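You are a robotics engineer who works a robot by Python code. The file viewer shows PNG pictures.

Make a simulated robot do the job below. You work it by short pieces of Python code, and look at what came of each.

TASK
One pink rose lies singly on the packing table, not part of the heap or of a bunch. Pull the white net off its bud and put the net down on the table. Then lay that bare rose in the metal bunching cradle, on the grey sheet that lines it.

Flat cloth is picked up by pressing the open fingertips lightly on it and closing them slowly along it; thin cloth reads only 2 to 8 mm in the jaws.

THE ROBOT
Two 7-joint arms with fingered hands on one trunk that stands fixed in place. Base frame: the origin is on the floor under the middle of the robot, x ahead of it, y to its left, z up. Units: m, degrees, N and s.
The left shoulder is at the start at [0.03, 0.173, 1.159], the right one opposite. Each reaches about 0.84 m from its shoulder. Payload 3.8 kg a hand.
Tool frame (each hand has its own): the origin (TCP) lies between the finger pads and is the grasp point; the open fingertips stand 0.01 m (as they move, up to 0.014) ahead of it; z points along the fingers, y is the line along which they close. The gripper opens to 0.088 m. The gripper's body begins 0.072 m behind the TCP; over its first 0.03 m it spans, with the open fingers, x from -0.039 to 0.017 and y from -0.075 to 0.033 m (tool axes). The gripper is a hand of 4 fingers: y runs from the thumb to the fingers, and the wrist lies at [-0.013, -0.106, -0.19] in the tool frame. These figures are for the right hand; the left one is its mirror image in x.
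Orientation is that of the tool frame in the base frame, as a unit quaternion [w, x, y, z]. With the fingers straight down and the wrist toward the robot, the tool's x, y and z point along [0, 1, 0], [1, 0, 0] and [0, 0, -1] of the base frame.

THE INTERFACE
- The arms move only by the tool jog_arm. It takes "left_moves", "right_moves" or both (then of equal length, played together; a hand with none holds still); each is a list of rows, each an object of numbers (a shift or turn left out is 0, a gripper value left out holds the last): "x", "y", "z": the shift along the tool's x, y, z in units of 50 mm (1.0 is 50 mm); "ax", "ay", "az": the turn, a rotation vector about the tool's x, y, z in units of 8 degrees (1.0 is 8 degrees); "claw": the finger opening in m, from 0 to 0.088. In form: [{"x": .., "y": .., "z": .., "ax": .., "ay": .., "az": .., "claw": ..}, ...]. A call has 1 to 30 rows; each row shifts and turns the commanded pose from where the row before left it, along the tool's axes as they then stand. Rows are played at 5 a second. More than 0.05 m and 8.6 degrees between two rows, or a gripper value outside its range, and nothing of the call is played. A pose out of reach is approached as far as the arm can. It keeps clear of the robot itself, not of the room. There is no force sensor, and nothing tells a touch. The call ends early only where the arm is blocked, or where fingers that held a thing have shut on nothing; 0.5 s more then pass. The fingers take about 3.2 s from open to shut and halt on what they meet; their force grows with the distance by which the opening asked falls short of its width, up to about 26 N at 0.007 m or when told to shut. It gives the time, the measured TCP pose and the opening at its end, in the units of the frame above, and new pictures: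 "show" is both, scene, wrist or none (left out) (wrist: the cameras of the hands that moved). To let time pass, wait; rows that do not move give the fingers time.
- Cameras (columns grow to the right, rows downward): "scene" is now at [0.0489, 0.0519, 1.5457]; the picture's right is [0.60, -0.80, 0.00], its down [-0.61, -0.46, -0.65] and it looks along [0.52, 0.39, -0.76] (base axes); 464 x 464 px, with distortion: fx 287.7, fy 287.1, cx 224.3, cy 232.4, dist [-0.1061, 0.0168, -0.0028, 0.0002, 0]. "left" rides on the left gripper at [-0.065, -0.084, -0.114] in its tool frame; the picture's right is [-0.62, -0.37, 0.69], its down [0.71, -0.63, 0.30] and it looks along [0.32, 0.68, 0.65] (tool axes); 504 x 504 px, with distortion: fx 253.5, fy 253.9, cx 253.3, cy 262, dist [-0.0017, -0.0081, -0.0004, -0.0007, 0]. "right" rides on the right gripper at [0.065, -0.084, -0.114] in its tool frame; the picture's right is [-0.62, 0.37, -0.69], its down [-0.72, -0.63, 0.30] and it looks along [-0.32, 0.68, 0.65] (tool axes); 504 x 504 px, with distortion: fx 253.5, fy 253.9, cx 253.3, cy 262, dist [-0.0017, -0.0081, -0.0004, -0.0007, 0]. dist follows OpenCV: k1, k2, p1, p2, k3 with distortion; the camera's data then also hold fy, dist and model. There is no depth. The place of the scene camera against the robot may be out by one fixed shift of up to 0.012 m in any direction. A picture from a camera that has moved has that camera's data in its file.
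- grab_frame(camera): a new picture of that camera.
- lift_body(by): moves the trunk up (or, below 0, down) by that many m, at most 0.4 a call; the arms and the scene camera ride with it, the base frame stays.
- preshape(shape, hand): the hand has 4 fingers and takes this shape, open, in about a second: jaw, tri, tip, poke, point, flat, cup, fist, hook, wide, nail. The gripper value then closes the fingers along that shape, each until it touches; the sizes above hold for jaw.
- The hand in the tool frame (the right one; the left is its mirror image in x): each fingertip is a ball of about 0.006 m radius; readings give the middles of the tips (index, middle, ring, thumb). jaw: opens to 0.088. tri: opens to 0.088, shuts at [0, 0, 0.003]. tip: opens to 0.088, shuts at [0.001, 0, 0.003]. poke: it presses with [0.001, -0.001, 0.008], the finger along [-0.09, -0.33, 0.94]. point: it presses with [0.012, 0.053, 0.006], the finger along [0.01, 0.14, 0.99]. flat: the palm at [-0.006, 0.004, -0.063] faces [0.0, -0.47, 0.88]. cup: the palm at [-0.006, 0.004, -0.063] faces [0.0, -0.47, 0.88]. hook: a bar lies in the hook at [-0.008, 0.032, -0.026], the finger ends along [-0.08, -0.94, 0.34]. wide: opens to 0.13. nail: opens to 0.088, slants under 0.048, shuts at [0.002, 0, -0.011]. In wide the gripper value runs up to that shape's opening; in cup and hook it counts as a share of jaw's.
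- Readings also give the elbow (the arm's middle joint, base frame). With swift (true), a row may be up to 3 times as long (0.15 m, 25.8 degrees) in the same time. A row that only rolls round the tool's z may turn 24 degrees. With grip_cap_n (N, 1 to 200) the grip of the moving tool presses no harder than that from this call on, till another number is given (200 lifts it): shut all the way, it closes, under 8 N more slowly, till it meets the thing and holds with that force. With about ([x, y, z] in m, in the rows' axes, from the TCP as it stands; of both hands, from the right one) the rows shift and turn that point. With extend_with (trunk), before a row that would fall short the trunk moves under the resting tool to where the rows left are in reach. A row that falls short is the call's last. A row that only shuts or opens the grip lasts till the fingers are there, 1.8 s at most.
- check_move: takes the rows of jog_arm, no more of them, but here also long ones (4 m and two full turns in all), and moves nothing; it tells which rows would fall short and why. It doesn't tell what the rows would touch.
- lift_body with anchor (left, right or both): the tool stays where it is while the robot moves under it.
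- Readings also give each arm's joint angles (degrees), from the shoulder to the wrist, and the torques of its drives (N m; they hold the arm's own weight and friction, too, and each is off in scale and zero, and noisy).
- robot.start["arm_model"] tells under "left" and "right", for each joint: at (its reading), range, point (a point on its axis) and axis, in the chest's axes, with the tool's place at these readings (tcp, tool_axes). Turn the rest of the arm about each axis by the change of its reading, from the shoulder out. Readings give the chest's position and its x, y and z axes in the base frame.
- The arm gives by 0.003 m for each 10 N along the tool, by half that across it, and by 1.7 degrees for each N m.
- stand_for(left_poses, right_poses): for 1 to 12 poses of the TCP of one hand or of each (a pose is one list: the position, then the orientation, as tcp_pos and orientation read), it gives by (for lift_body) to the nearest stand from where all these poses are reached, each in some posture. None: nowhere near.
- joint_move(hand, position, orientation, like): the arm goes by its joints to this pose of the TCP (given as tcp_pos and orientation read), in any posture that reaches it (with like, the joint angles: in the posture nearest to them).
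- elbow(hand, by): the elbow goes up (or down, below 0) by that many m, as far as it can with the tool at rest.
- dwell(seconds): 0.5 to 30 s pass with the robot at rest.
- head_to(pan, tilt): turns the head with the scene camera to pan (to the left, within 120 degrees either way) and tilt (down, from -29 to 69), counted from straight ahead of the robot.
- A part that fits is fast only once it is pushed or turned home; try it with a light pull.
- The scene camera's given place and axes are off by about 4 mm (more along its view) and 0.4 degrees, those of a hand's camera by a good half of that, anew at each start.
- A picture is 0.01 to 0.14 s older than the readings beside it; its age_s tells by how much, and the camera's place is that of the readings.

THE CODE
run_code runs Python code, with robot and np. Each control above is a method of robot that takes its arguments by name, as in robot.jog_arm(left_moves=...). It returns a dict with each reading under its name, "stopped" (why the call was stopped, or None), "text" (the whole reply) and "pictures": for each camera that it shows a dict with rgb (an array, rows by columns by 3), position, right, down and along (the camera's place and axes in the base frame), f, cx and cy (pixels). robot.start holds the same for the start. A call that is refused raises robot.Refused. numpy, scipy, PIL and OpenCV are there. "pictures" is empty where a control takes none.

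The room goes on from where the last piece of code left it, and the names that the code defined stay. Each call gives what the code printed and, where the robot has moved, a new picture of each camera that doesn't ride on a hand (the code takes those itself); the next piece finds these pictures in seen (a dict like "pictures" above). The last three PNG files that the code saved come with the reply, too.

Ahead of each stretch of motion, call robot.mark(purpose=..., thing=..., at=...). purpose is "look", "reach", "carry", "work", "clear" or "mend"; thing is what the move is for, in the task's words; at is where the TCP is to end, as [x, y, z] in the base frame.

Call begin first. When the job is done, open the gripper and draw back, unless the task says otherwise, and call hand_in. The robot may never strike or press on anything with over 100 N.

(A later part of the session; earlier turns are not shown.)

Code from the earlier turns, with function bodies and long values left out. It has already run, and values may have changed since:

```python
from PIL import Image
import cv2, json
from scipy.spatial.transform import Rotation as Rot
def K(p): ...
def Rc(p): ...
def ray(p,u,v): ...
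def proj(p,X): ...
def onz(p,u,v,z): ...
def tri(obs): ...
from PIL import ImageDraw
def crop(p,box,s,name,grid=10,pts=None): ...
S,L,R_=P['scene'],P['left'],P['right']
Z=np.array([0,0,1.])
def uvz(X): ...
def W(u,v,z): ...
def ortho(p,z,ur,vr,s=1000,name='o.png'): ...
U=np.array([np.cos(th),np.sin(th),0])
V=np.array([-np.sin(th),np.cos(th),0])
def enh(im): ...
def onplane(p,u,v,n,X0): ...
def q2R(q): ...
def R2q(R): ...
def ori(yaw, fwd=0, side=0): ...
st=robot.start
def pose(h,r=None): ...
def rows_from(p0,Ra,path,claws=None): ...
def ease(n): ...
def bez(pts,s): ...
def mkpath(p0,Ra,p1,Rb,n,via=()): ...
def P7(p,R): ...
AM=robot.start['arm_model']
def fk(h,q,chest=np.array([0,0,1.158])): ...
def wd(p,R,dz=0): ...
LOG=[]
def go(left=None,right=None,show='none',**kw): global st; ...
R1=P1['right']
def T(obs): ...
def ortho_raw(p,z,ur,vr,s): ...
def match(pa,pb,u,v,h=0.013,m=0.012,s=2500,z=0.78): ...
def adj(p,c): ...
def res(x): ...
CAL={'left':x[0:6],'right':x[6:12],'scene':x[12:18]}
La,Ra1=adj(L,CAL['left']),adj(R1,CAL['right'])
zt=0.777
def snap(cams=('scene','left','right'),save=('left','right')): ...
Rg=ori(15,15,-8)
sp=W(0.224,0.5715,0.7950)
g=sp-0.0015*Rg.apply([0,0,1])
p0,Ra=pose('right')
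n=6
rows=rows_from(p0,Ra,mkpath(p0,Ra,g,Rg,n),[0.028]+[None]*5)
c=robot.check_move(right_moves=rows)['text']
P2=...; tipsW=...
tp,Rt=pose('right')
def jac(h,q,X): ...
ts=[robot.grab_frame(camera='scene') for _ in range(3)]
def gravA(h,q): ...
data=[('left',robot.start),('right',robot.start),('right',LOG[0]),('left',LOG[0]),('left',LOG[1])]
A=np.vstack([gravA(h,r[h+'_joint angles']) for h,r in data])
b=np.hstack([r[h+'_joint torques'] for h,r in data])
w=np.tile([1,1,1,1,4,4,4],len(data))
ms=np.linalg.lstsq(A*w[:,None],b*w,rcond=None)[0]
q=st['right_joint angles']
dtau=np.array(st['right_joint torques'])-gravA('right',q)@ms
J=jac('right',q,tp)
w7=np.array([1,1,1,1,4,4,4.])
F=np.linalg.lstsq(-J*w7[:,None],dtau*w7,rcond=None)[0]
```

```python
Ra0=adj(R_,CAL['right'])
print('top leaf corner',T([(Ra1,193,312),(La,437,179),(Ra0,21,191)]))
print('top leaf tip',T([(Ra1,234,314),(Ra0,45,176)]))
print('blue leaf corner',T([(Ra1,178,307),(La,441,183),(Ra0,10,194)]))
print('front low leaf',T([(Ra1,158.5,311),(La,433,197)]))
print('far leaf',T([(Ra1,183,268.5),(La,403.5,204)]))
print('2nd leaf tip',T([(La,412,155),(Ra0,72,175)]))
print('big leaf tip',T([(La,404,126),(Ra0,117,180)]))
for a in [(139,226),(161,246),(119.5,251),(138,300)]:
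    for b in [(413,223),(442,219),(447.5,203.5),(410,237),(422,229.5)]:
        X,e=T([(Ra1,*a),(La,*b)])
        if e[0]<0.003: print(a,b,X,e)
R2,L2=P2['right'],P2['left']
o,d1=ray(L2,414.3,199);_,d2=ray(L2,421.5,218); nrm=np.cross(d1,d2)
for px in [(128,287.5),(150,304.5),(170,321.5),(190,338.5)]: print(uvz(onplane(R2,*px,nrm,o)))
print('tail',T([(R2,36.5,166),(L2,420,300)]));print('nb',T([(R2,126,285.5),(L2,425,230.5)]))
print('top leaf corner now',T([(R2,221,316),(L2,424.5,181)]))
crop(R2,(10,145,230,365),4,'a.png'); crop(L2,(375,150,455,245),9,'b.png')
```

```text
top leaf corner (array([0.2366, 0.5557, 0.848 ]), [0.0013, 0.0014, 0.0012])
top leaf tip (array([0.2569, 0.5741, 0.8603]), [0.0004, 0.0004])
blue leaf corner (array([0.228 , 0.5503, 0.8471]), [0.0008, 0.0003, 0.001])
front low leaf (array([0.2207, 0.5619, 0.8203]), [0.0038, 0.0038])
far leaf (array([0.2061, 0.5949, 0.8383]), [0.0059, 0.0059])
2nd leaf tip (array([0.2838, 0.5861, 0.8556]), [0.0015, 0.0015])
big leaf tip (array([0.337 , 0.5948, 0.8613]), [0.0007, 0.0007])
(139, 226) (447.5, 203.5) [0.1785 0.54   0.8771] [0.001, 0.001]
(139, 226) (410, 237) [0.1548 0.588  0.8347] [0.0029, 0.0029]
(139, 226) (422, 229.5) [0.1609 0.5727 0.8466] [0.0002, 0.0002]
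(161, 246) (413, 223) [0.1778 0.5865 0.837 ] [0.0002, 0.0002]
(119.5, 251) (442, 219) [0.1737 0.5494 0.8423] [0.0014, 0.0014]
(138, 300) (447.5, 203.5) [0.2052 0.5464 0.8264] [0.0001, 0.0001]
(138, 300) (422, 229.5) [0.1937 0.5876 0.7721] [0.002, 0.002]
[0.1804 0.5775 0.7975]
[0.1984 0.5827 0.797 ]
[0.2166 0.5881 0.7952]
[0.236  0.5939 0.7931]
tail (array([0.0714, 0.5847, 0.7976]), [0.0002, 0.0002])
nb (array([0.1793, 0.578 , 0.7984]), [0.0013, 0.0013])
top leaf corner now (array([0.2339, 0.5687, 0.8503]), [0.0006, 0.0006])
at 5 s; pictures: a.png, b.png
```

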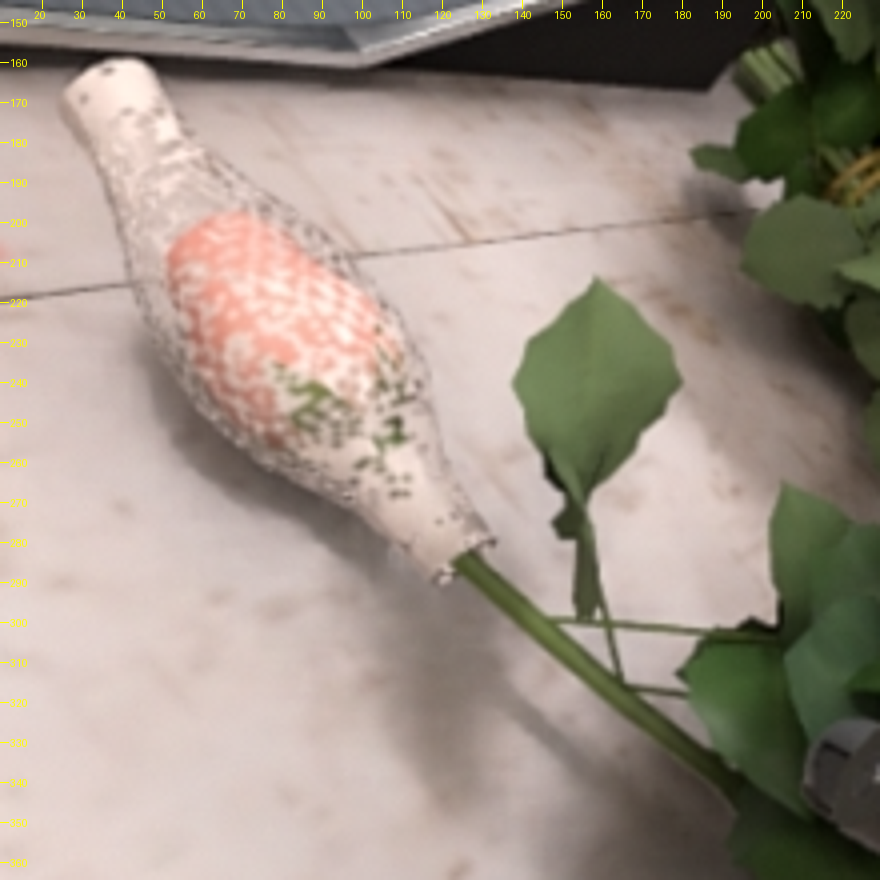

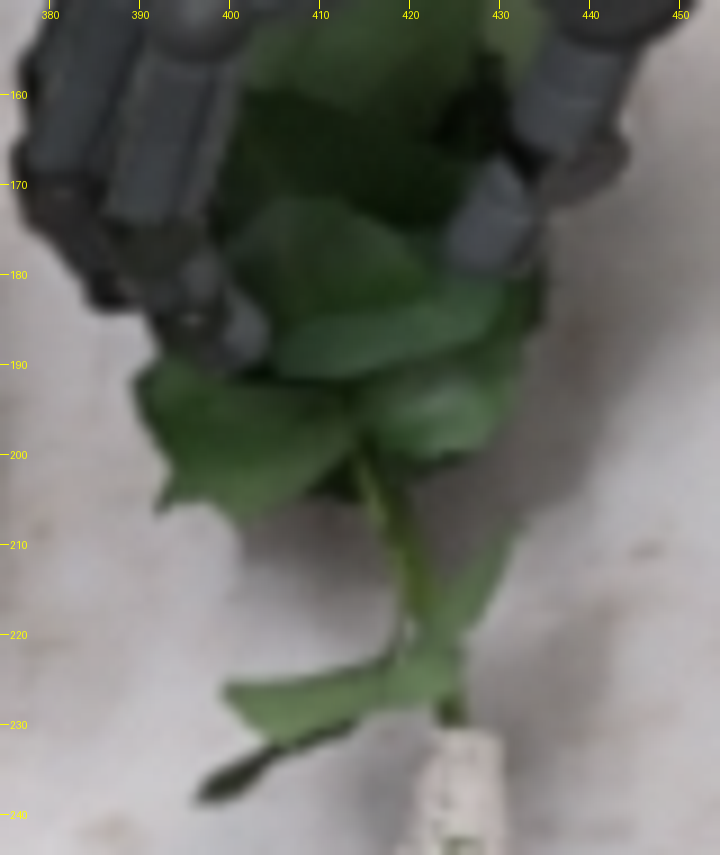

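```python
Sa=adj(S,CAL['scene'])
def greenmask(p):
    a=p['rgb'].astype(float); return ((a[...,1]>a[...,0]-1)&(a[...,1]>a[...,2]+2)&(a[...,2]<125))|(a.max(-1)<55)
import matplotlib; matplotlib.use('Agg'); import matplotlib.pyplot as plt
fig,axs=plt.subplots(3,4,figsize=(13,10))
vs=np.arange(0.52,0.66,0.001); zs=np.arange(0.76,0.90,0.001); vv,zz=np.meshgrid(vs,zs)
for ax,u in zip(axs.ravel(),[0.24,0.26,0.28,0.29,0.30,0.31,0.32,0.34,0.36,0.38,0.40,0.44]):
    X=u*U+vv[...,None]*V+zz[...,None]*Z; cnt=np.zeros(vv.shape)
    for p in (La,Ra0,Ra1,Sa):
        q=proj(p,X.reshape(-1,3)).reshape(vv.shape+(2,)).astype(np.float32)
        cnt+=cv2.remap(greenmask(p).astype(np.float32),q[...,0],q[...,1],cv2.INTER_LINEAR,borderValue=1)
    ax.imshow(cnt,origin='lower',extent=(vs[0],vs[-1],zs[0],zs[-1])); ax.set_title(str(u)); ax.axhline(zt,color='r'); ax.grid(alpha=.3)
plt.tight_layout(); plt.savefig('a.png',dpi=80)
print('kink',T([(Ra1,115,172.5),(R2,99,159.5)]))
o,d1=ray(La,400,315.5);_,d2=ray(La,460,320.5); nrm=np.cross(d1,d2)
for px in [(0,173.5),(60,173),(115,172.5),(160,155),(208,136)]: print('edge',uvz(onplane(Ra1,*px,nrm,o)))
print('cfr',T([(Sa,209.5,184),(La,252.5,295.5)]),'cfl',T([(Sa,124,192.5),(La,221.5,473)]),'sheet fl',T([(Sa,130,192.5),(La,224.5,458.5)]))
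crop(R1,(0,90,240,200),5,'b.png')
```

```text
Traceback (most recent call last):
  File "code15", line 5, in <module>
    import matplotlib; matplotlib.use('Agg'); import matplotlib.pyplot as plt
    ^^^^^^^^^^^^^^^^^
ModuleNotFoundError: No module named 'matplotlib'
at 5 s; pictures: none, as the robot has not moved
```

```python
vs=np.arange(0.52,0.66,0.0005); zs=np.arange(0.90,0.76,-0.0005); vv,zz=np.meshgrid(vs,zs); tiles=[]
for u in [0.24,0.26,0.28,0.29,0.30,0.31,0.32,0.34,0.36,0.38,0.40,0.44]:
    X=u*U+vv[...,None]*V+zz[...,None]*Z; cnt=np.zeros(vv.shape)
    for p in (La,Ra0,Ra1,Sa):
        q=proj(p,X.reshape(-1,3)).reshape(vv.shape+(2,)).astype(np.float32)
        cnt+=cv2.remap(greenmask(p).astype(np.float32),q[...,0],q[...,1],cv2.INTER_LINEAR,borderValue=1)
    im=Image.fromarray((cnt**2*15).astype(np.uint8)).convert('RGB'); d=ImageDraw.Draw(im)
    for v in np.arange(0.54,0.66,0.02): d.line([(v-.52)*2000,0,(v-.52)*2000,280],fill=(0,90,200)); d.text(((v-.52)*2000-10,266),f"{v:.2f}",fill='red')
    for z in np.arange(0.78,0.9,0.02): d.line([0,(.9-z)*2000,280,(.9-z)*2000],fill=(0,90,200)); d.text((0,(.9-z)*2000-5),f"{z:.2f}",fill='red')
    d.text((100,4),f"u={u}",fill='yellow'); tiles.append(np.array(im))
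Image.fromarray(np.vstack([np.hstack(tiles[i:i+4]) for i in (0,4,8)])).save('a.png')
print('kink',T([(Ra1,115,172.5),(R2,99,159.5)]))
o,d1=ray(La,400,315.5);_,d2=ray(La,460,320.5); nrm=np.cross(d1,d2)
for px in [(0,173.5),(60,173),(115,172.5),(160,155),(208,136)]: print('edge',uvz(onplane(Ra1,*px,nrm,o)))
print('cfr',T([(Sa,209.5,184),(La,252.5,295.5)]),'cfl',T([(Sa,124,192.5),(La,221.5,473)]),'sheet fl',T([(Sa,130,192.5),(La,224.5,458.5)]))
crop(R1,(0,90,240,200),5,'b.png')
```

```text
kink (array([0.0436, 0.6657, 0.7817]), [0.0008, 0.0008])
edge [0.0482 0.5516 0.7867]
edge [0.0483 0.5989 0.7862]
edge [0.0485 0.6611 0.7859]
edge [0.0449 0.7217 0.8128]
edge [0.0398 0.8058 0.8509]
cfr (array([0.0511, 0.8516, 0.878 ]), [0.0007, 0.0007]) cfl (array([-0.2431,  0.8349,  0.8907]), [0.0009, 0.0009]) sheet fl (array([-0.224 ,  0.8372,  0.8868]), [0.0002, 0.0002])
at 5 s; pictures: a.png, b.png
```

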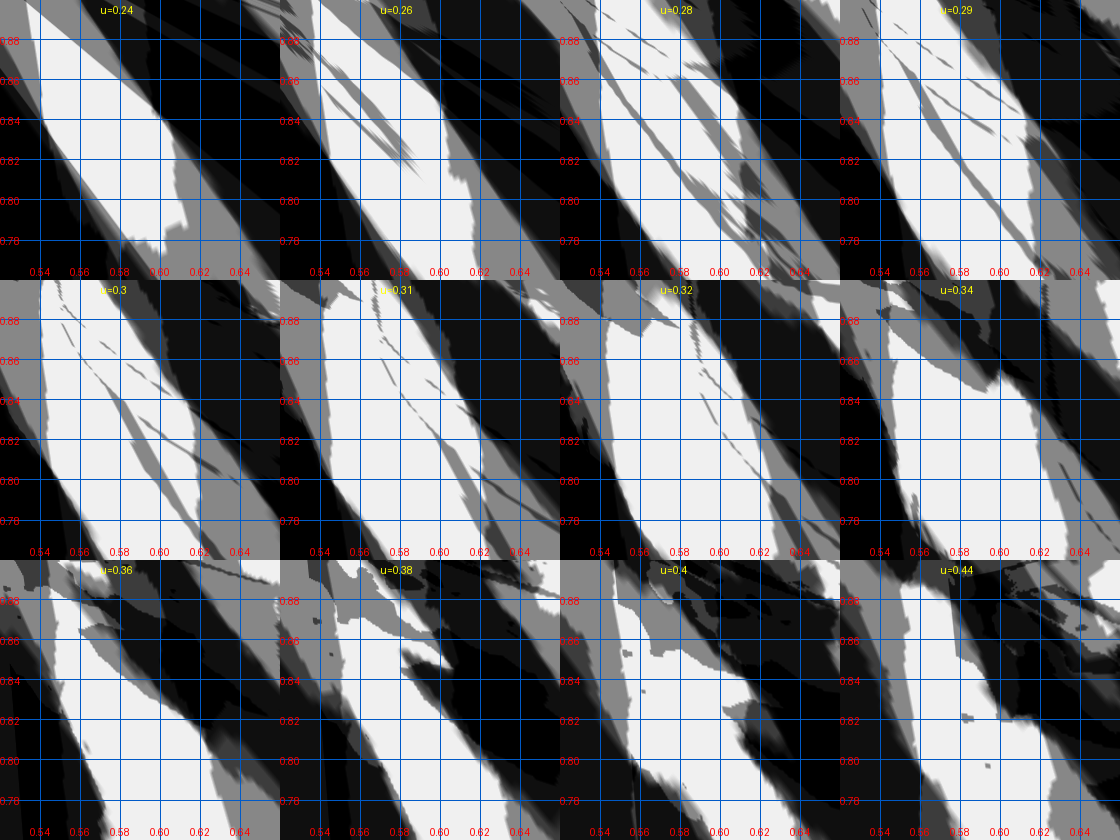

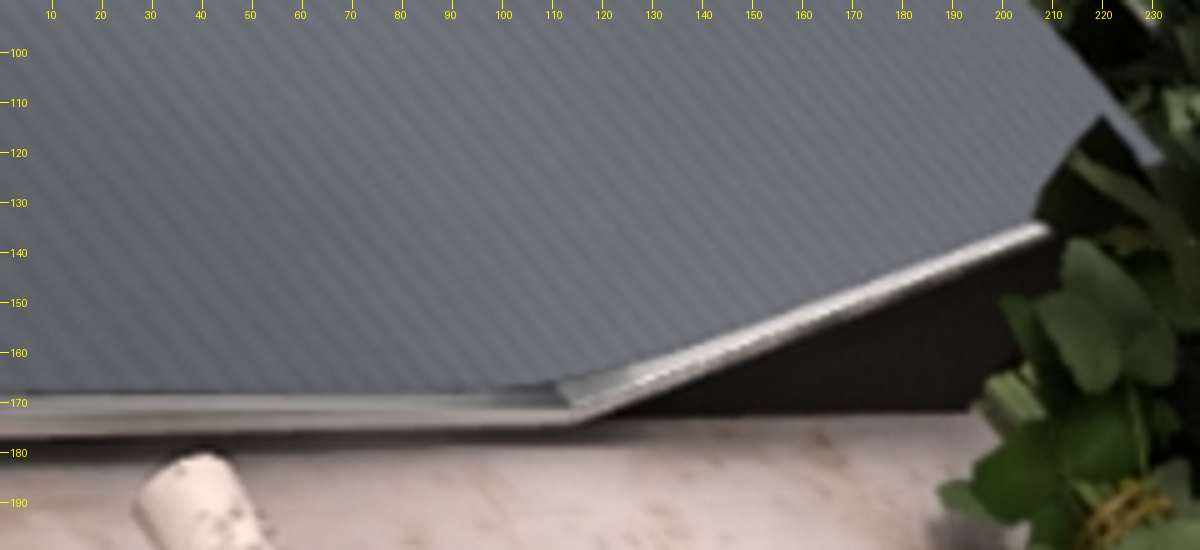

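```python
Rg=ori(3,13,-4); g=W(0.297,0.595,0.818)
pre=W(0.299,0.585,0.888); print(wd(pre,Rg),wd(g,Rg))
p0,Ra=pose('right'); n=7
rows=rows_from(p0,Ra,mkpath(p0,Ra,pre,Rg,n,via=[p0+[0,0,0.04]]),[0.03,0.038,0.05,0.062,0.074,0.088,0.088])
c=robot.check_move(right_moves=rows+rows_from(pre,Rg,[(g,Rg)]))['text']; print(c)
if c.startswith('every row'):
    robot.mark(purpose='mend',thing='single pink rose, by its leafy stem',at=list(map(float,pre)))
    go(right=rows)
    if not st['stopped']:
        st=robot.preshape(shape='wide',hand='right')
    P3=snap()
    tp,Rt=pose('right'); print(uvz(tp),np.degrees((Rg.inv()*Rt).as_rotvec()),st['right_fingertips'],st['right_gripper_width'],st['right_joint torques'])
```

```text
0.5847128197099081 0.6103460669832259
every row is in reach
right fingertips at the last pose, as now bent (base frame): [[0.638, 0.227, 0.819], [0.65, 0.219, 0.818], [0.66, 0.209, 0.821], [0.617, 0.195, 0.811]]
t 7.1 stopped None chest [-0.0007, 0.0006, 1.1579]
left [0.0028 0.5943 1.1097] w 0.0874 q [28.4, 4.6, -6.1, 111.0, 17.1, 24.4, -54.0]
right [0.3    0.5828 0.8865] w 0.0815 q [-30.7, 84.7, -22.0, 54.3, -97.0, -22.7, 88.7]
[0.2997 0.5829 0.8868] [ 0.2459  0.3114 -0.1044] [[0.0049, 0.0681, -0.0075], [-0.0099, 0.0698, -0.01], [-0.0235, 0.0702, -0.0124], [-0.0001, -0.0699, -0.0123]] 0.1195 [-4.19, -12.67, -0.58, -4.74, 0.25, -0.06, 0.06]
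at 9 s; pictures: scene, left.png, right.png
```

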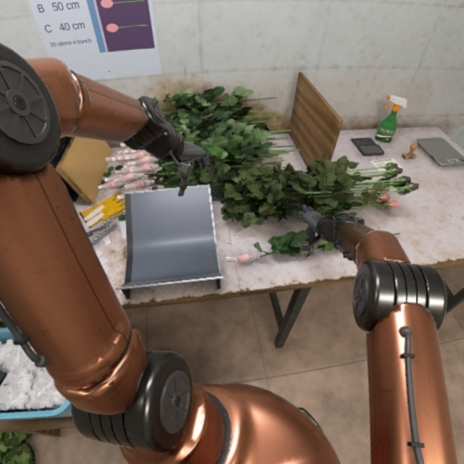

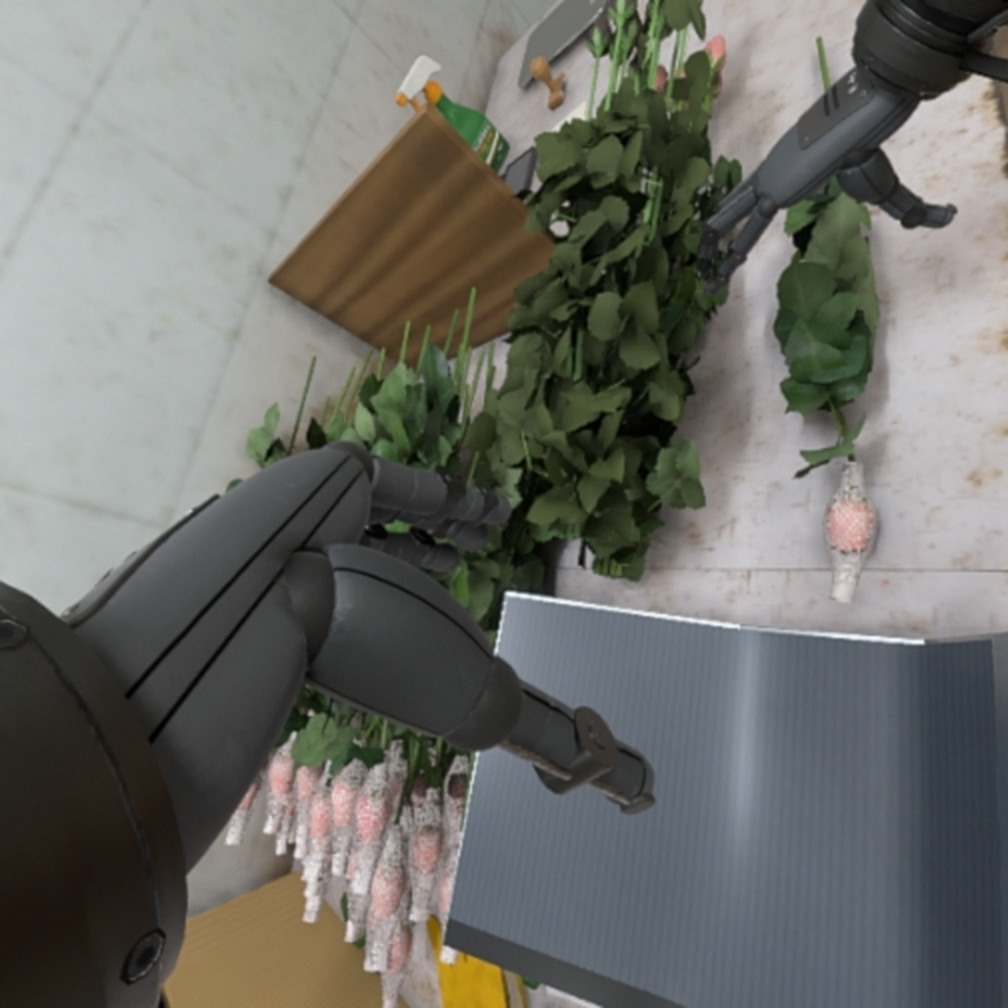

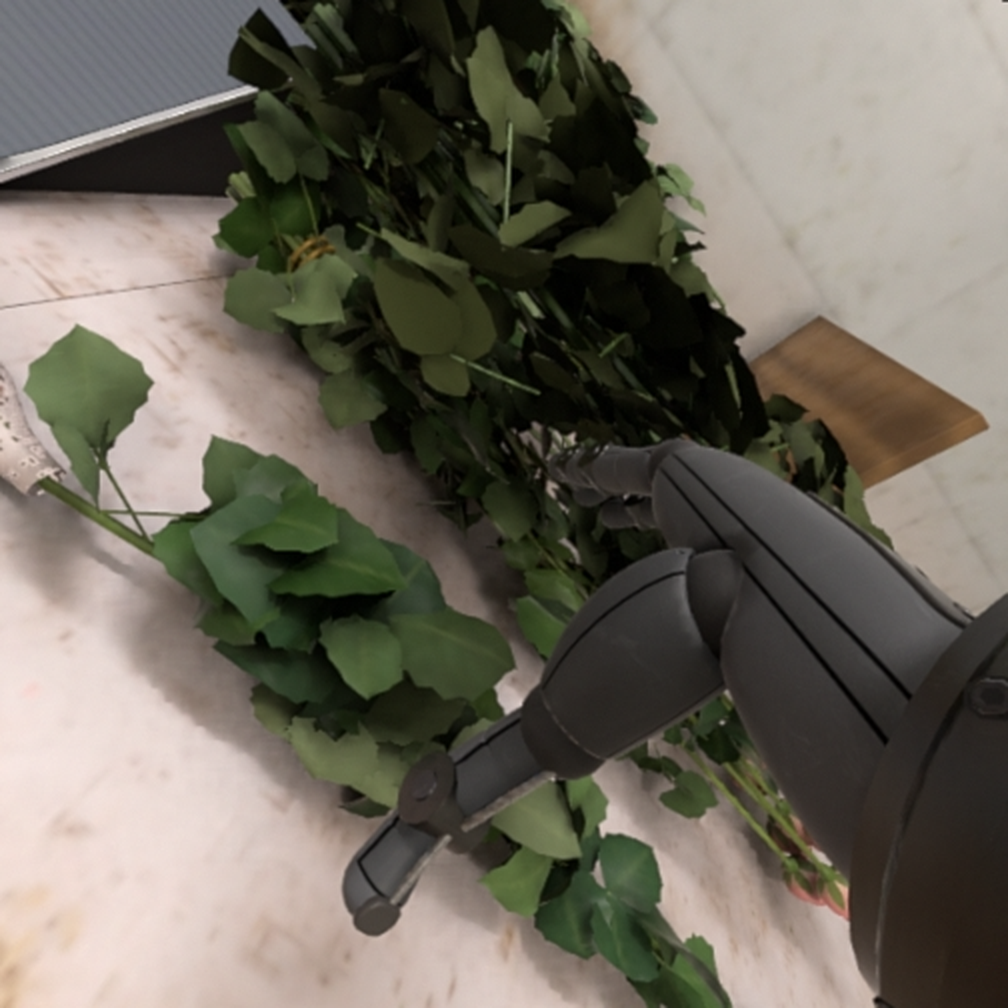

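```python
L3=P3['left']; m=greenmask(L3)
for row in (140,150,155,160,165,170,180):
    xs=np.where(m[row,380:445])[0]+380; a,b=uvz(onz(L3,xs.min()-.5,row,0.822)),uvz(onz(L3,xs.max()+.5,row,0.817)); print(row,a,b,(a[1]+b[1])/2,a[1]-b[1])
Rg=ori(3,15,-3); g=W(0.297,0.595,0.818)
p0,Ra=pose('right'); n=8
rows=rows_from(p0,Ra,mkpath(p0,Ra,g,Rg,n,via=[g+[0,0,0.035]]),[0.104]+[None]*(n-1))
c=robot.check_move(right_moves=rows)['text']; print(c)
if c.startswith('every row'):
    robot.mark(purpose='reach',thing='single pink rose, by its leafy stem',at=list(map(float,g)))
    go(right=rows)
    P4=snap()
    tp,Rt=pose('right'); print(uvz(tp),np.degrees((Rg.inv()*Rt).as_rotvec()),st['right_fingertips'],st['right_gripper_width'],st['right_joint torques'])
```

```text
140 [0.3568 0.6316 0.822 ] [0.3262 0.5588 0.817 ] 0.5952149581251637 0.07276730743327242
150 [0.3348 0.6308 0.822 ] [0.3067 0.5577 0.817 ] 0.5942399516301309 0.07304871596548201
155 [0.3247 0.632  0.822 ] [0.2969 0.5565 0.817 ] 0.5942790948600971 0.07552202526219909
160 [0.3147 0.6333 0.822 ] [0.2877 0.5566 0.817 ] 0.5949599756033837 0.07668568037899826
165 [0.3048 0.6346 0.822 ] [0.2791 0.558  0.817 ] 0.5962712062050901 0.07656320358565039
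170 [0.2932 0.6308 0.822 ] [0.2706 0.5593 0.817 ] 0.5950638208360558 0.07143060683444569
180 [0.2707 0.6235 0.822 ] [0.2533 0.5608 0.817 ] 0.5921283799027408 0.06275119103345628
every row is in reach
right fingertips at the last pose, as now bent (base frame): [[0.671, 0.262, 0.848], [0.683, 0.253, 0.847], [0.693, 0.243, 0.85], [0.583, 0.157, 0.813]]
t 10.6 stopped None chest [-0.0006, 0.0006, 1.1579]
left [0.0028 0.5943 1.1096] w 0.0874 q [28.4, 4.6, -6.1, 111.0, 17.1, 24.4, -54.1]
right [0.2984 0.5967 0.8186] w 0.1019 q [-26.4, 97.6, -20.5, 40.0, -94.4, -20.3, 85.1]
[0.2984 0.5967 0.8186] [ 0.2939  0.0784 -0.0016] [[0.0053, 0.0572, -0.0019], [-0.0095, 0.0579, -0.0013], [-0.0226, 0.0589, -0.0053], [-0.0003, -0.0574, -0.0037]] 0.1019 [-3.87, -12.82, -0.54, -4.79, 0.17, -0.15, 0.14]
at 11 s; pictures: scene, left.png, right.png
```

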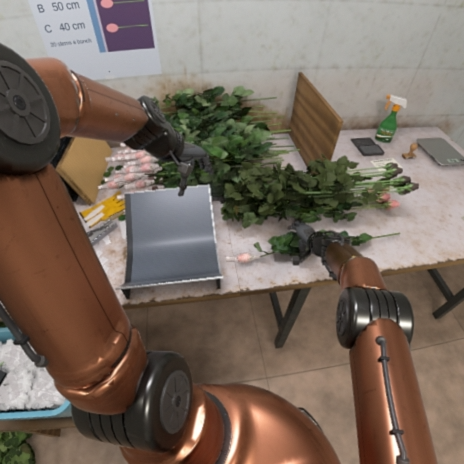

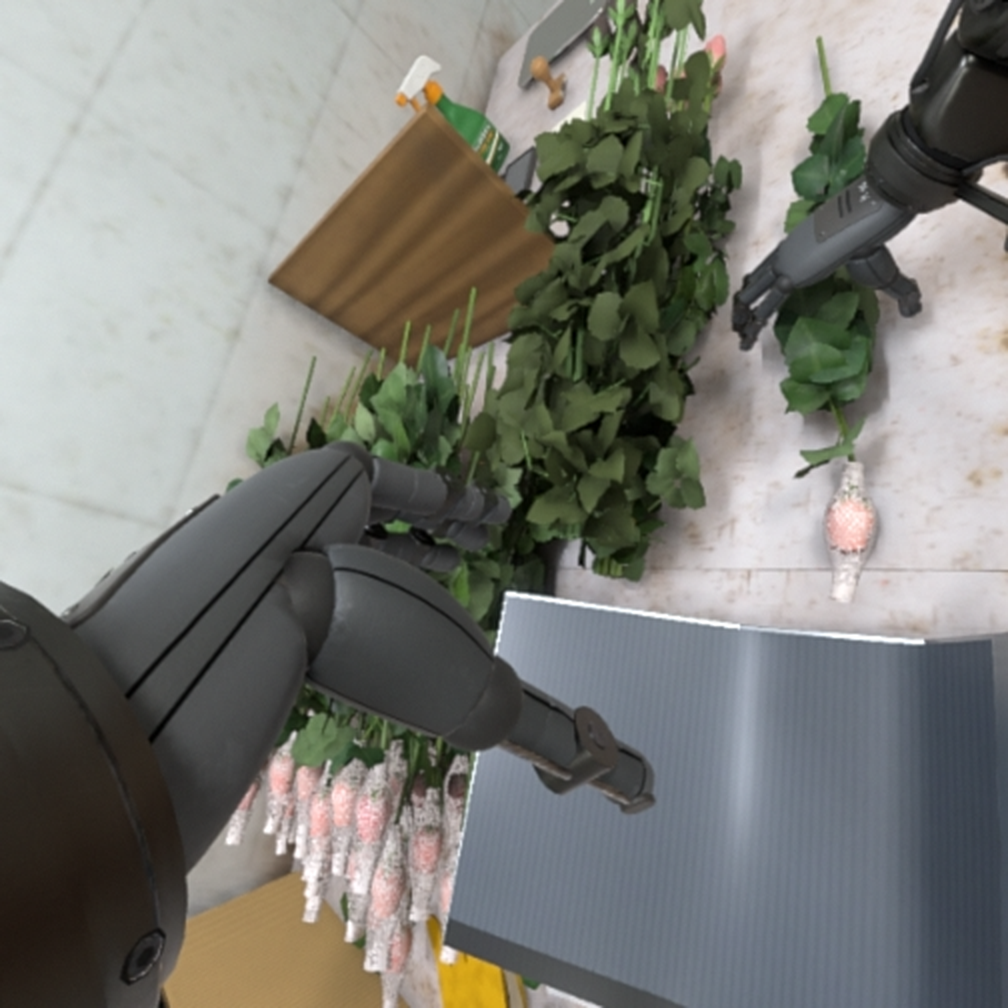

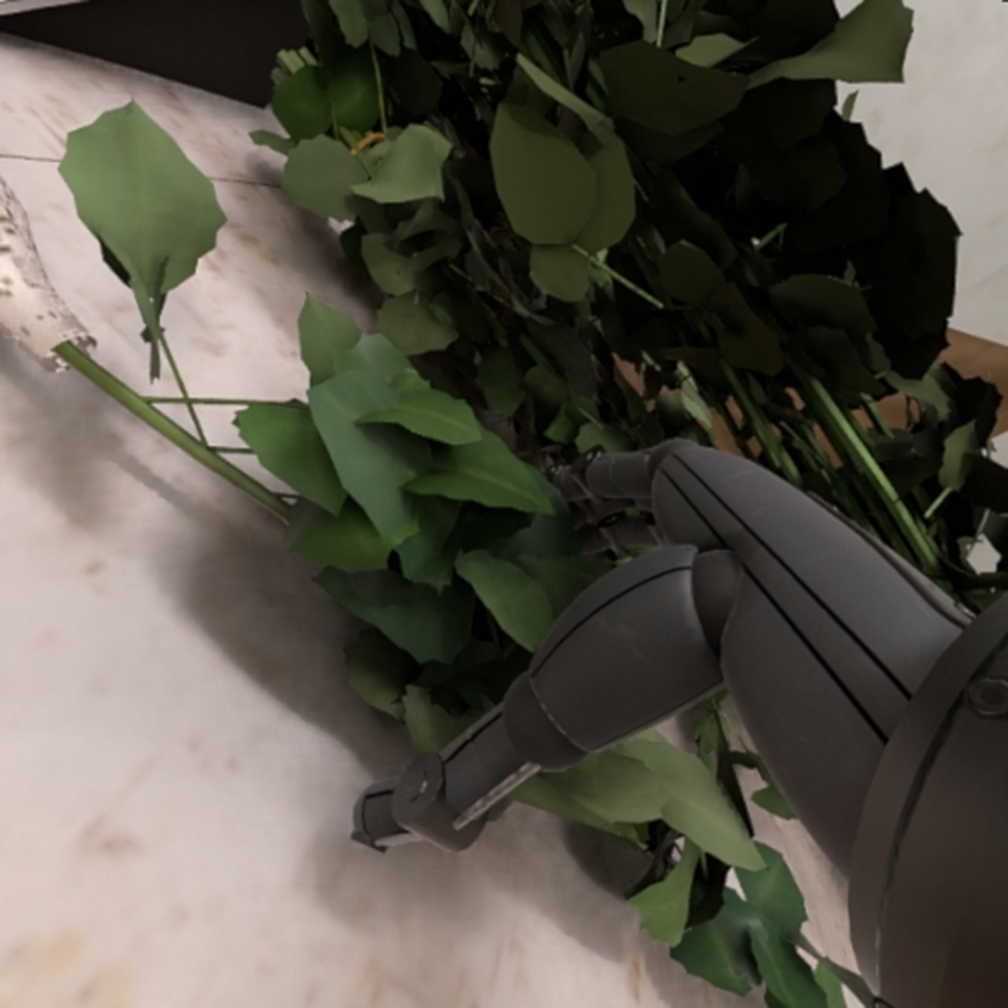

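```python
robot.mark(purpose='reach',thing='single pink rose, by its leafy stem',at=list(map(float,g)))
go(right=[{'claw':0.0}],grip_cap_n=10)
P5=snap()
tp,Rt=pose('right'); print(uvz(tp),np.degrees((Rg.inv()*Rt).as_rotvec()),st['right_fingertips'],st['right_gripper_width'],st['right_joint torques'])
```

```text
t 13.7 stopped None chest [-0.0006, 0.0006, 1.1579]
left [0.0028 0.5943 1.1096] w 0.0874 q [28.4, 4.6, -6.1, 111.0, 17.1, 24.4, -54.1]
right [0.2984 0.5965 0.8186] w 0.0489 q [-26.4, 97.5, -20.5, 40.0, -94.4, -20.3, 85.1]
[0.2984 0.5965 0.8186] [ 0.251  -0.0128 -0.1228] [[0.005, 0.0386, 0.0053], [-0.0101, 0.0251, 0.0028], [-0.0235, 0.0289, 0.0002], [0.0006, -0.025, 0.0024]] 0.0489 [-3.88, -12.33, -0.65, -4.88, 0.24, -0.15, 0.09]
at 14 s; pictures: scene, left.png, right.png
```

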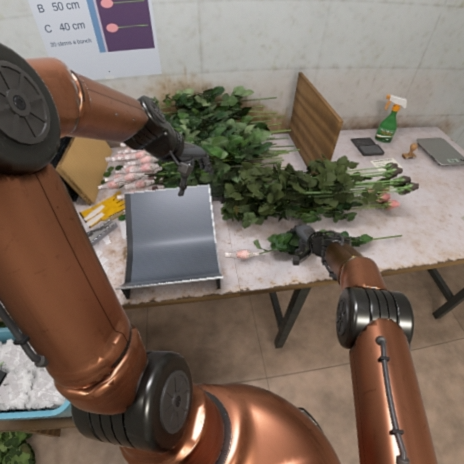

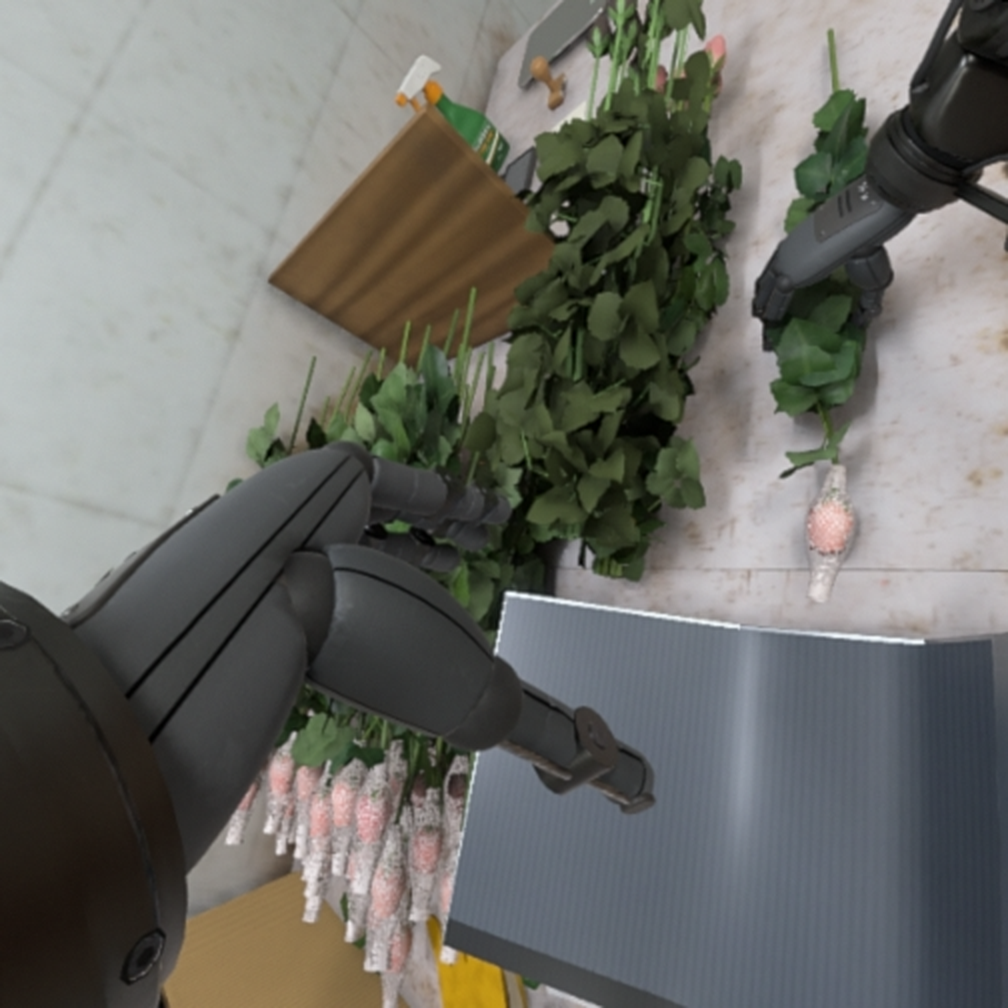

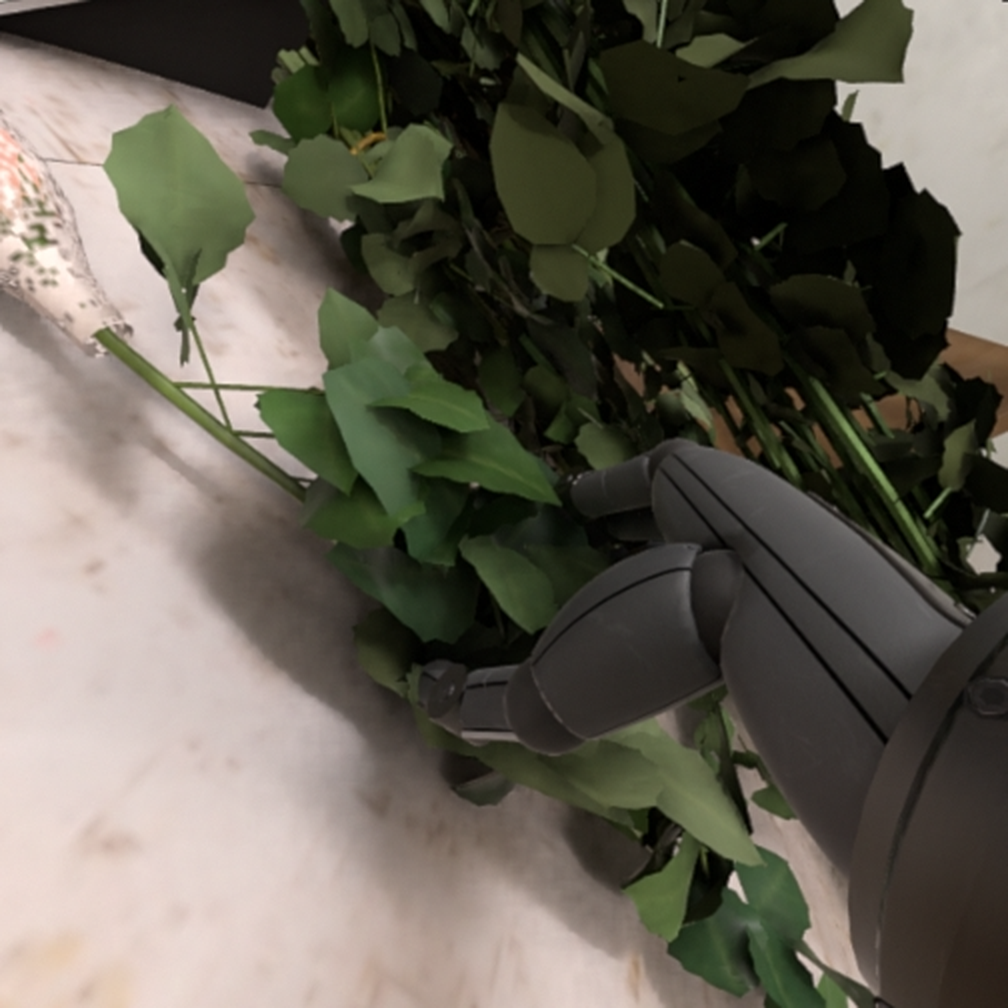

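```python
CMD={'right':pose('right'),'left':pose('left')}
hold=W(0.40,0.56,0.88); Rh=ori(5,15,-3); print(wd(hold,Rh))
n=13
p0,Ra=pose('right')
rr=rows_from(p0,Ra,mkpath(p0,Ra,hold,Rh,n,via=[p0+[0,0,0.065]]))
lp=W(0.172,0.545,0.95); Rl=ori(-5,3,10)
p0,Ra=pose('left')
lr=rows_from(p0,Ra,mkpath(p0,Ra,lp,Rl,n,via=[lp-0.08*Rl.apply([0,0,1])]),np.linspace(0.084,0.04,n))
c=robot.check_move(left_moves=lr,right_moves=rr)['text']; print(c)
if c.startswith('every row'):
    robot.mark(purpose='carry',thing='single pink rose, lifted so the left hand reaches its net',at=list(map(float,hold)))
    go(left=lr,right=rr)
    P6=snap()
    print(st['right_fingertips'])
```

```text
0.602827478592411
every row is in reach
left fingertips at the last pose, as now bent (base frame): [[0.547, 0.292, 0.952], [0.539, 0.303, 0.949], [0.53, 0.314, 0.95], [0.468, 0.232, 0.947]]
right fingertips at the last pose, as now bent (base frame): [[0.697, 0.146, 0.886], [0.7, 0.126, 0.884], [0.712, 0.12, 0.887], [0.66, 0.096, 0.872]]
t 17.0 stopped None chest [-0.0006, 0.0005, 1.1579]
left [0.1711 0.5456 0.9509] w 0.0393 q [-26.7, 43.1, -44.2, 122.0, 20.2, -18.2, 17.1]
right [0.3985 0.5566 0.8802] w 0.0465 q [-20.2, 86.6, -25.6, 45.8, -99.0, -32.4, 85.8]
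[[0.0044, 0.0385, 0.0051], [-0.0101, 0.0245, 0.0038], [-0.0231, 0.0265, -0.0001], [-0.0004, -0.0246, 0.0021]]
at 17 s; pictures: scene, left.png, right.png
```

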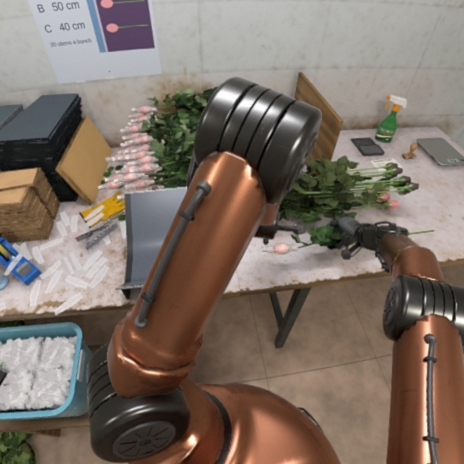

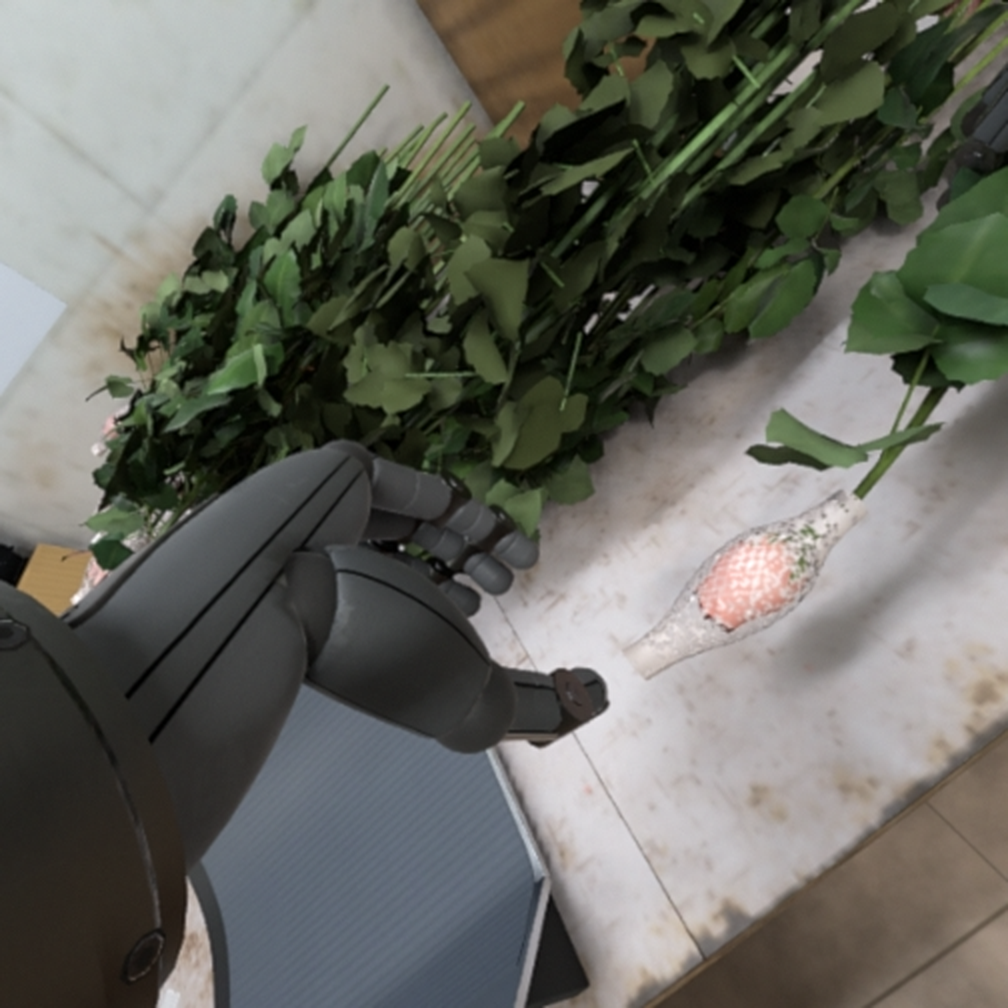

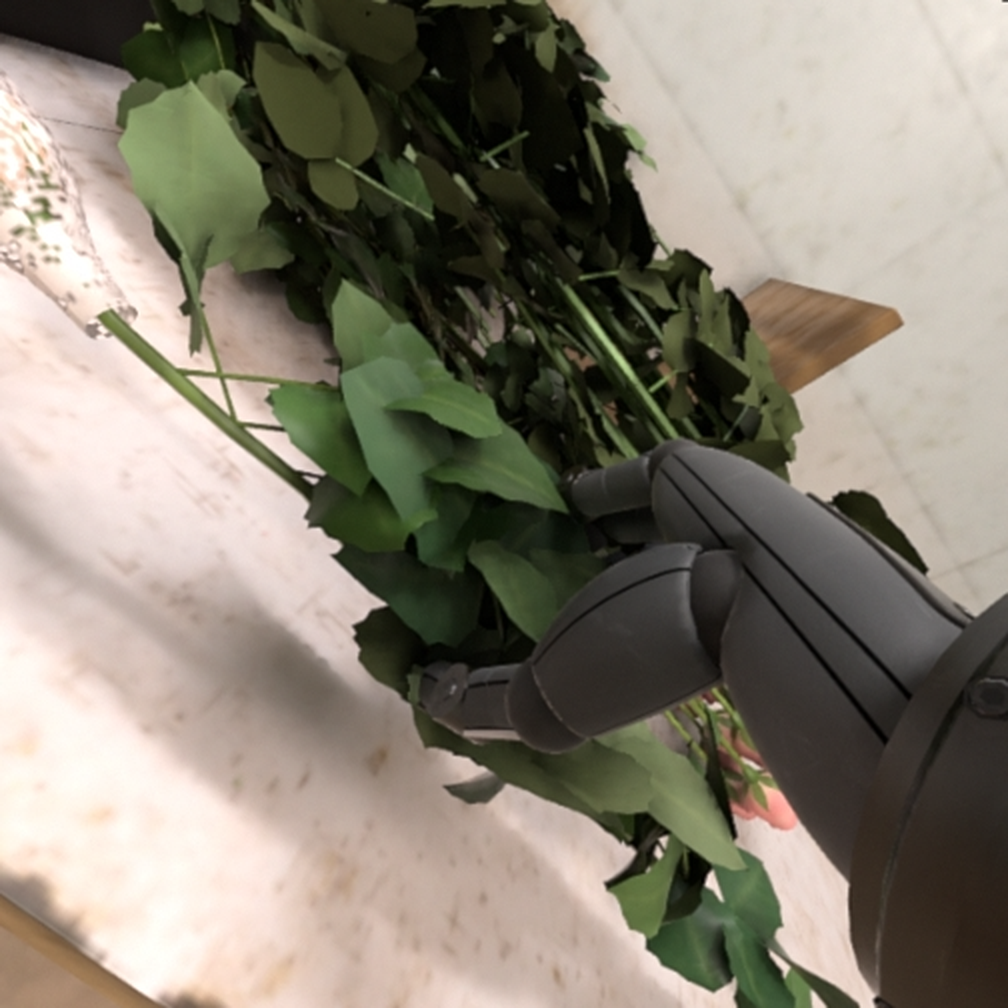

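```python
L6,R6,S6=P6['left'],P6['right'],P6['scene']
crop(L6,(300,195,490,355),5,'a.png'); crop(R6,(0,30,170,260),4,'b.png'); crop(S6,(250,215,330,275),10,'c.png')
print('nb',T([(R6,57,160),(L6,426.5,250)]))
nb=tri([(R6,57,160),(L6,426.5,250)])[0]
o,d=ray(L6,317,332.5)
for t in np.arange(0.19,0.25,0.005): X=o+d*t; print(round(t,3),uvz(X),round(np.linalg.norm(X-nb),4),proj(S6,X)[0])
print(proj(S6,nb))
```

```text
nb (array([0.2787, 0.5467, 0.8657]), [0.0002, 0.0002])
0.19 [0.1778 0.5373 0.9024] 0.1078 [265.3632 245.897 ]
0.195 [0.177  0.5395 0.898 ] 0.1069 [264.7562 246.2617]
0.2 [0.1763 0.5417 0.8935] 0.1063 [264.1561 246.6221]
0.205 [0.1755 0.5439 0.8891] 0.1058 [263.5628 246.9784]
0.21 [0.1748 0.5461 0.8847] 0.1057 [262.9762 247.3306]
0.215 [0.174  0.5484 0.8803] 0.1057 [262.3963 247.6788]
0.22 [0.1733 0.5506 0.8759] 0.106 [261.8228 248.023 ]
0.225 [0.1725 0.5528 0.8715] 0.1065 [261.2558 248.3633]
0.23 [0.1718 0.555  0.867 ] 0.1073 [260.695  248.6999]
0.235 [0.171  0.5572 0.8626] 0.1083 [260.1404 249.0326]
0.24 [0.1703 0.5595 0.8582] 0.1095 [259.5919 249.3617]
0.245 [0.1695 0.5617 0.8538] 0.1109 [259.0494 249.6871]
[[296.4114 247.116 ]]
at 17 s; pictures: a.png, b.png, c.png
```

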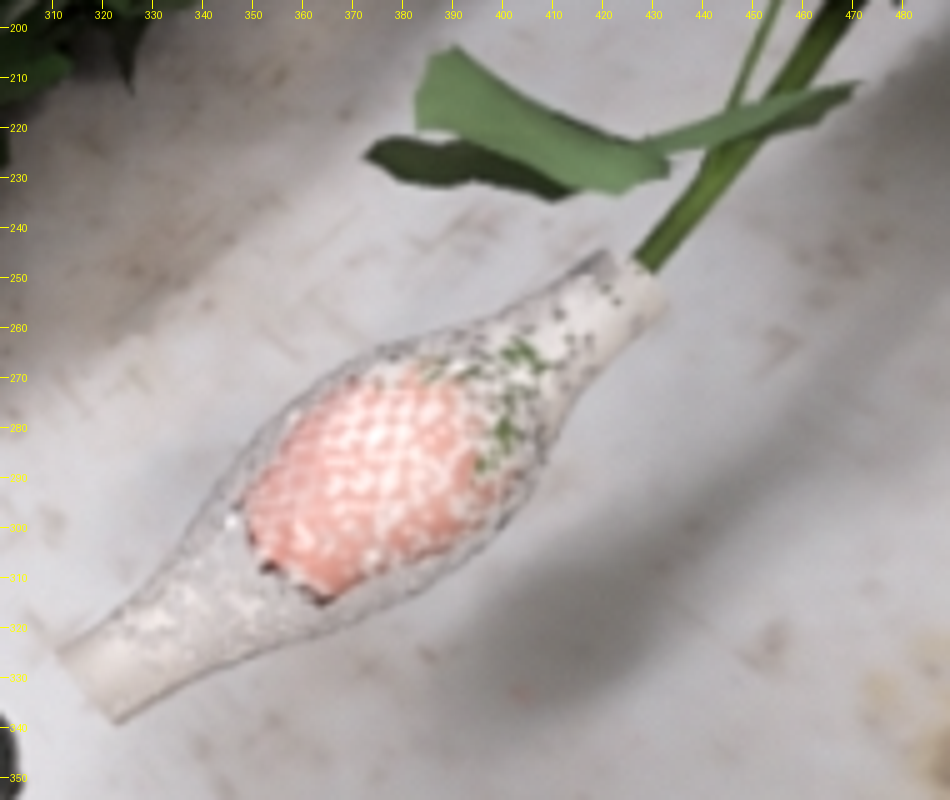

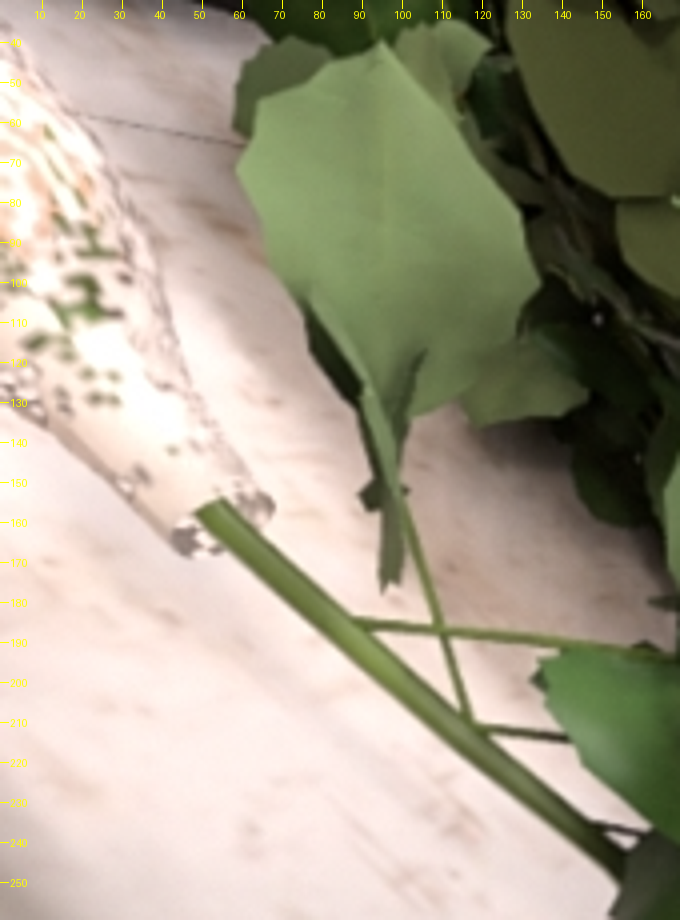

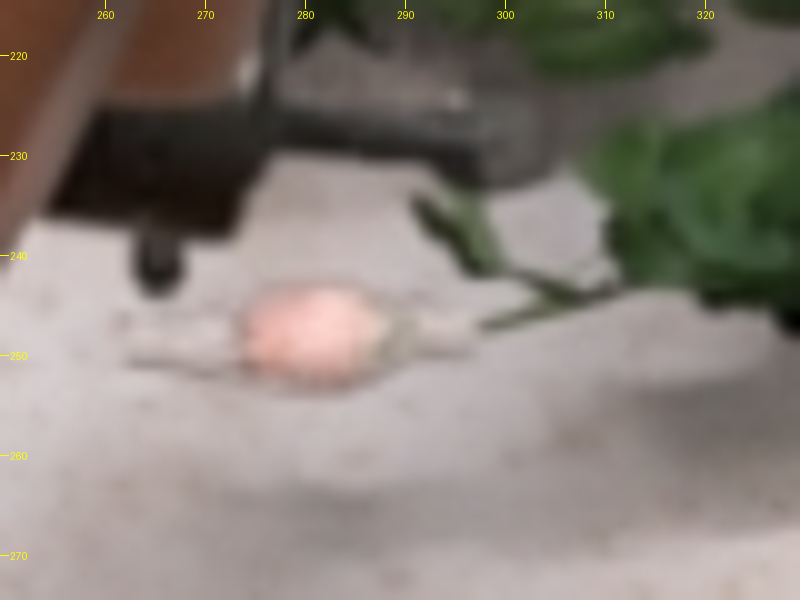

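```python
tail=W(0.172,0.554,0.869); axn=(tail-nb)/np.linalg.norm(tail-nb)
pp=tail-0.014*axn; Rl=ori(-4,3,8); lg=pp-0.0025*Rl.apply([0,0,1])
p0,Ra=pose('left'); n=7
lr=rows_from(p0,Ra,mkpath(p0,Ra,lg,Rl,n),[0.034]+[None]*(n-1))
c=robot.check_move(left_moves=lr)['text']; print(c)
if c.startswith('every row'):
    robot.mark(purpose='reach',thing='free tip of the white net',at=list(map(float,lg)))
    go(left=lr)
    P7=snap(save=('left',)); L7=P7['left']
    tp,Rt=pose('left'); tipsW=tp+Rt.apply(st['left_fingertips']); print(uvz(lg),st['left_fingertips'])
    crop(L7,(220,170,460,380),4,'a.png',pts=proj(L7,np.vstack([tipsW,tail,pp,nb])))
    crop(P7['right'],(0,30,170,260),4,'b.png')
```

```text
every row is in reach
left fingertips at the last pose, as now bent (base frame): [[0.545, 0.273, 0.869], [0.536, 0.284, 0.868], [0.527, 0.295, 0.87], [0.502, 0.243, 0.867]]
t 18.8 stopped None chest [-0.0005, 0.0004, 1.1579]
left [0.1838 0.552  0.8702] w 0.0349 q [-20.5, 57.6, -38.8, 114.6, 23.1, -23.4, 20.4]
right [0.3985 0.5566 0.8802] w 0.0465 q [-20.3, 86.6, -25.6, 45.8, -99.0, -32.3, 85.8]
[0.1856 0.5529 0.871 ] [[-0.0053, 0.0227, 0.0034], [0.0086, 0.023, 0.0036], [0.0234, 0.0233, -0.0003], [0.0003, -0.0238, 0.0028]]
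at 19 s; pictures: scene, left.png, a.png, b.png
```

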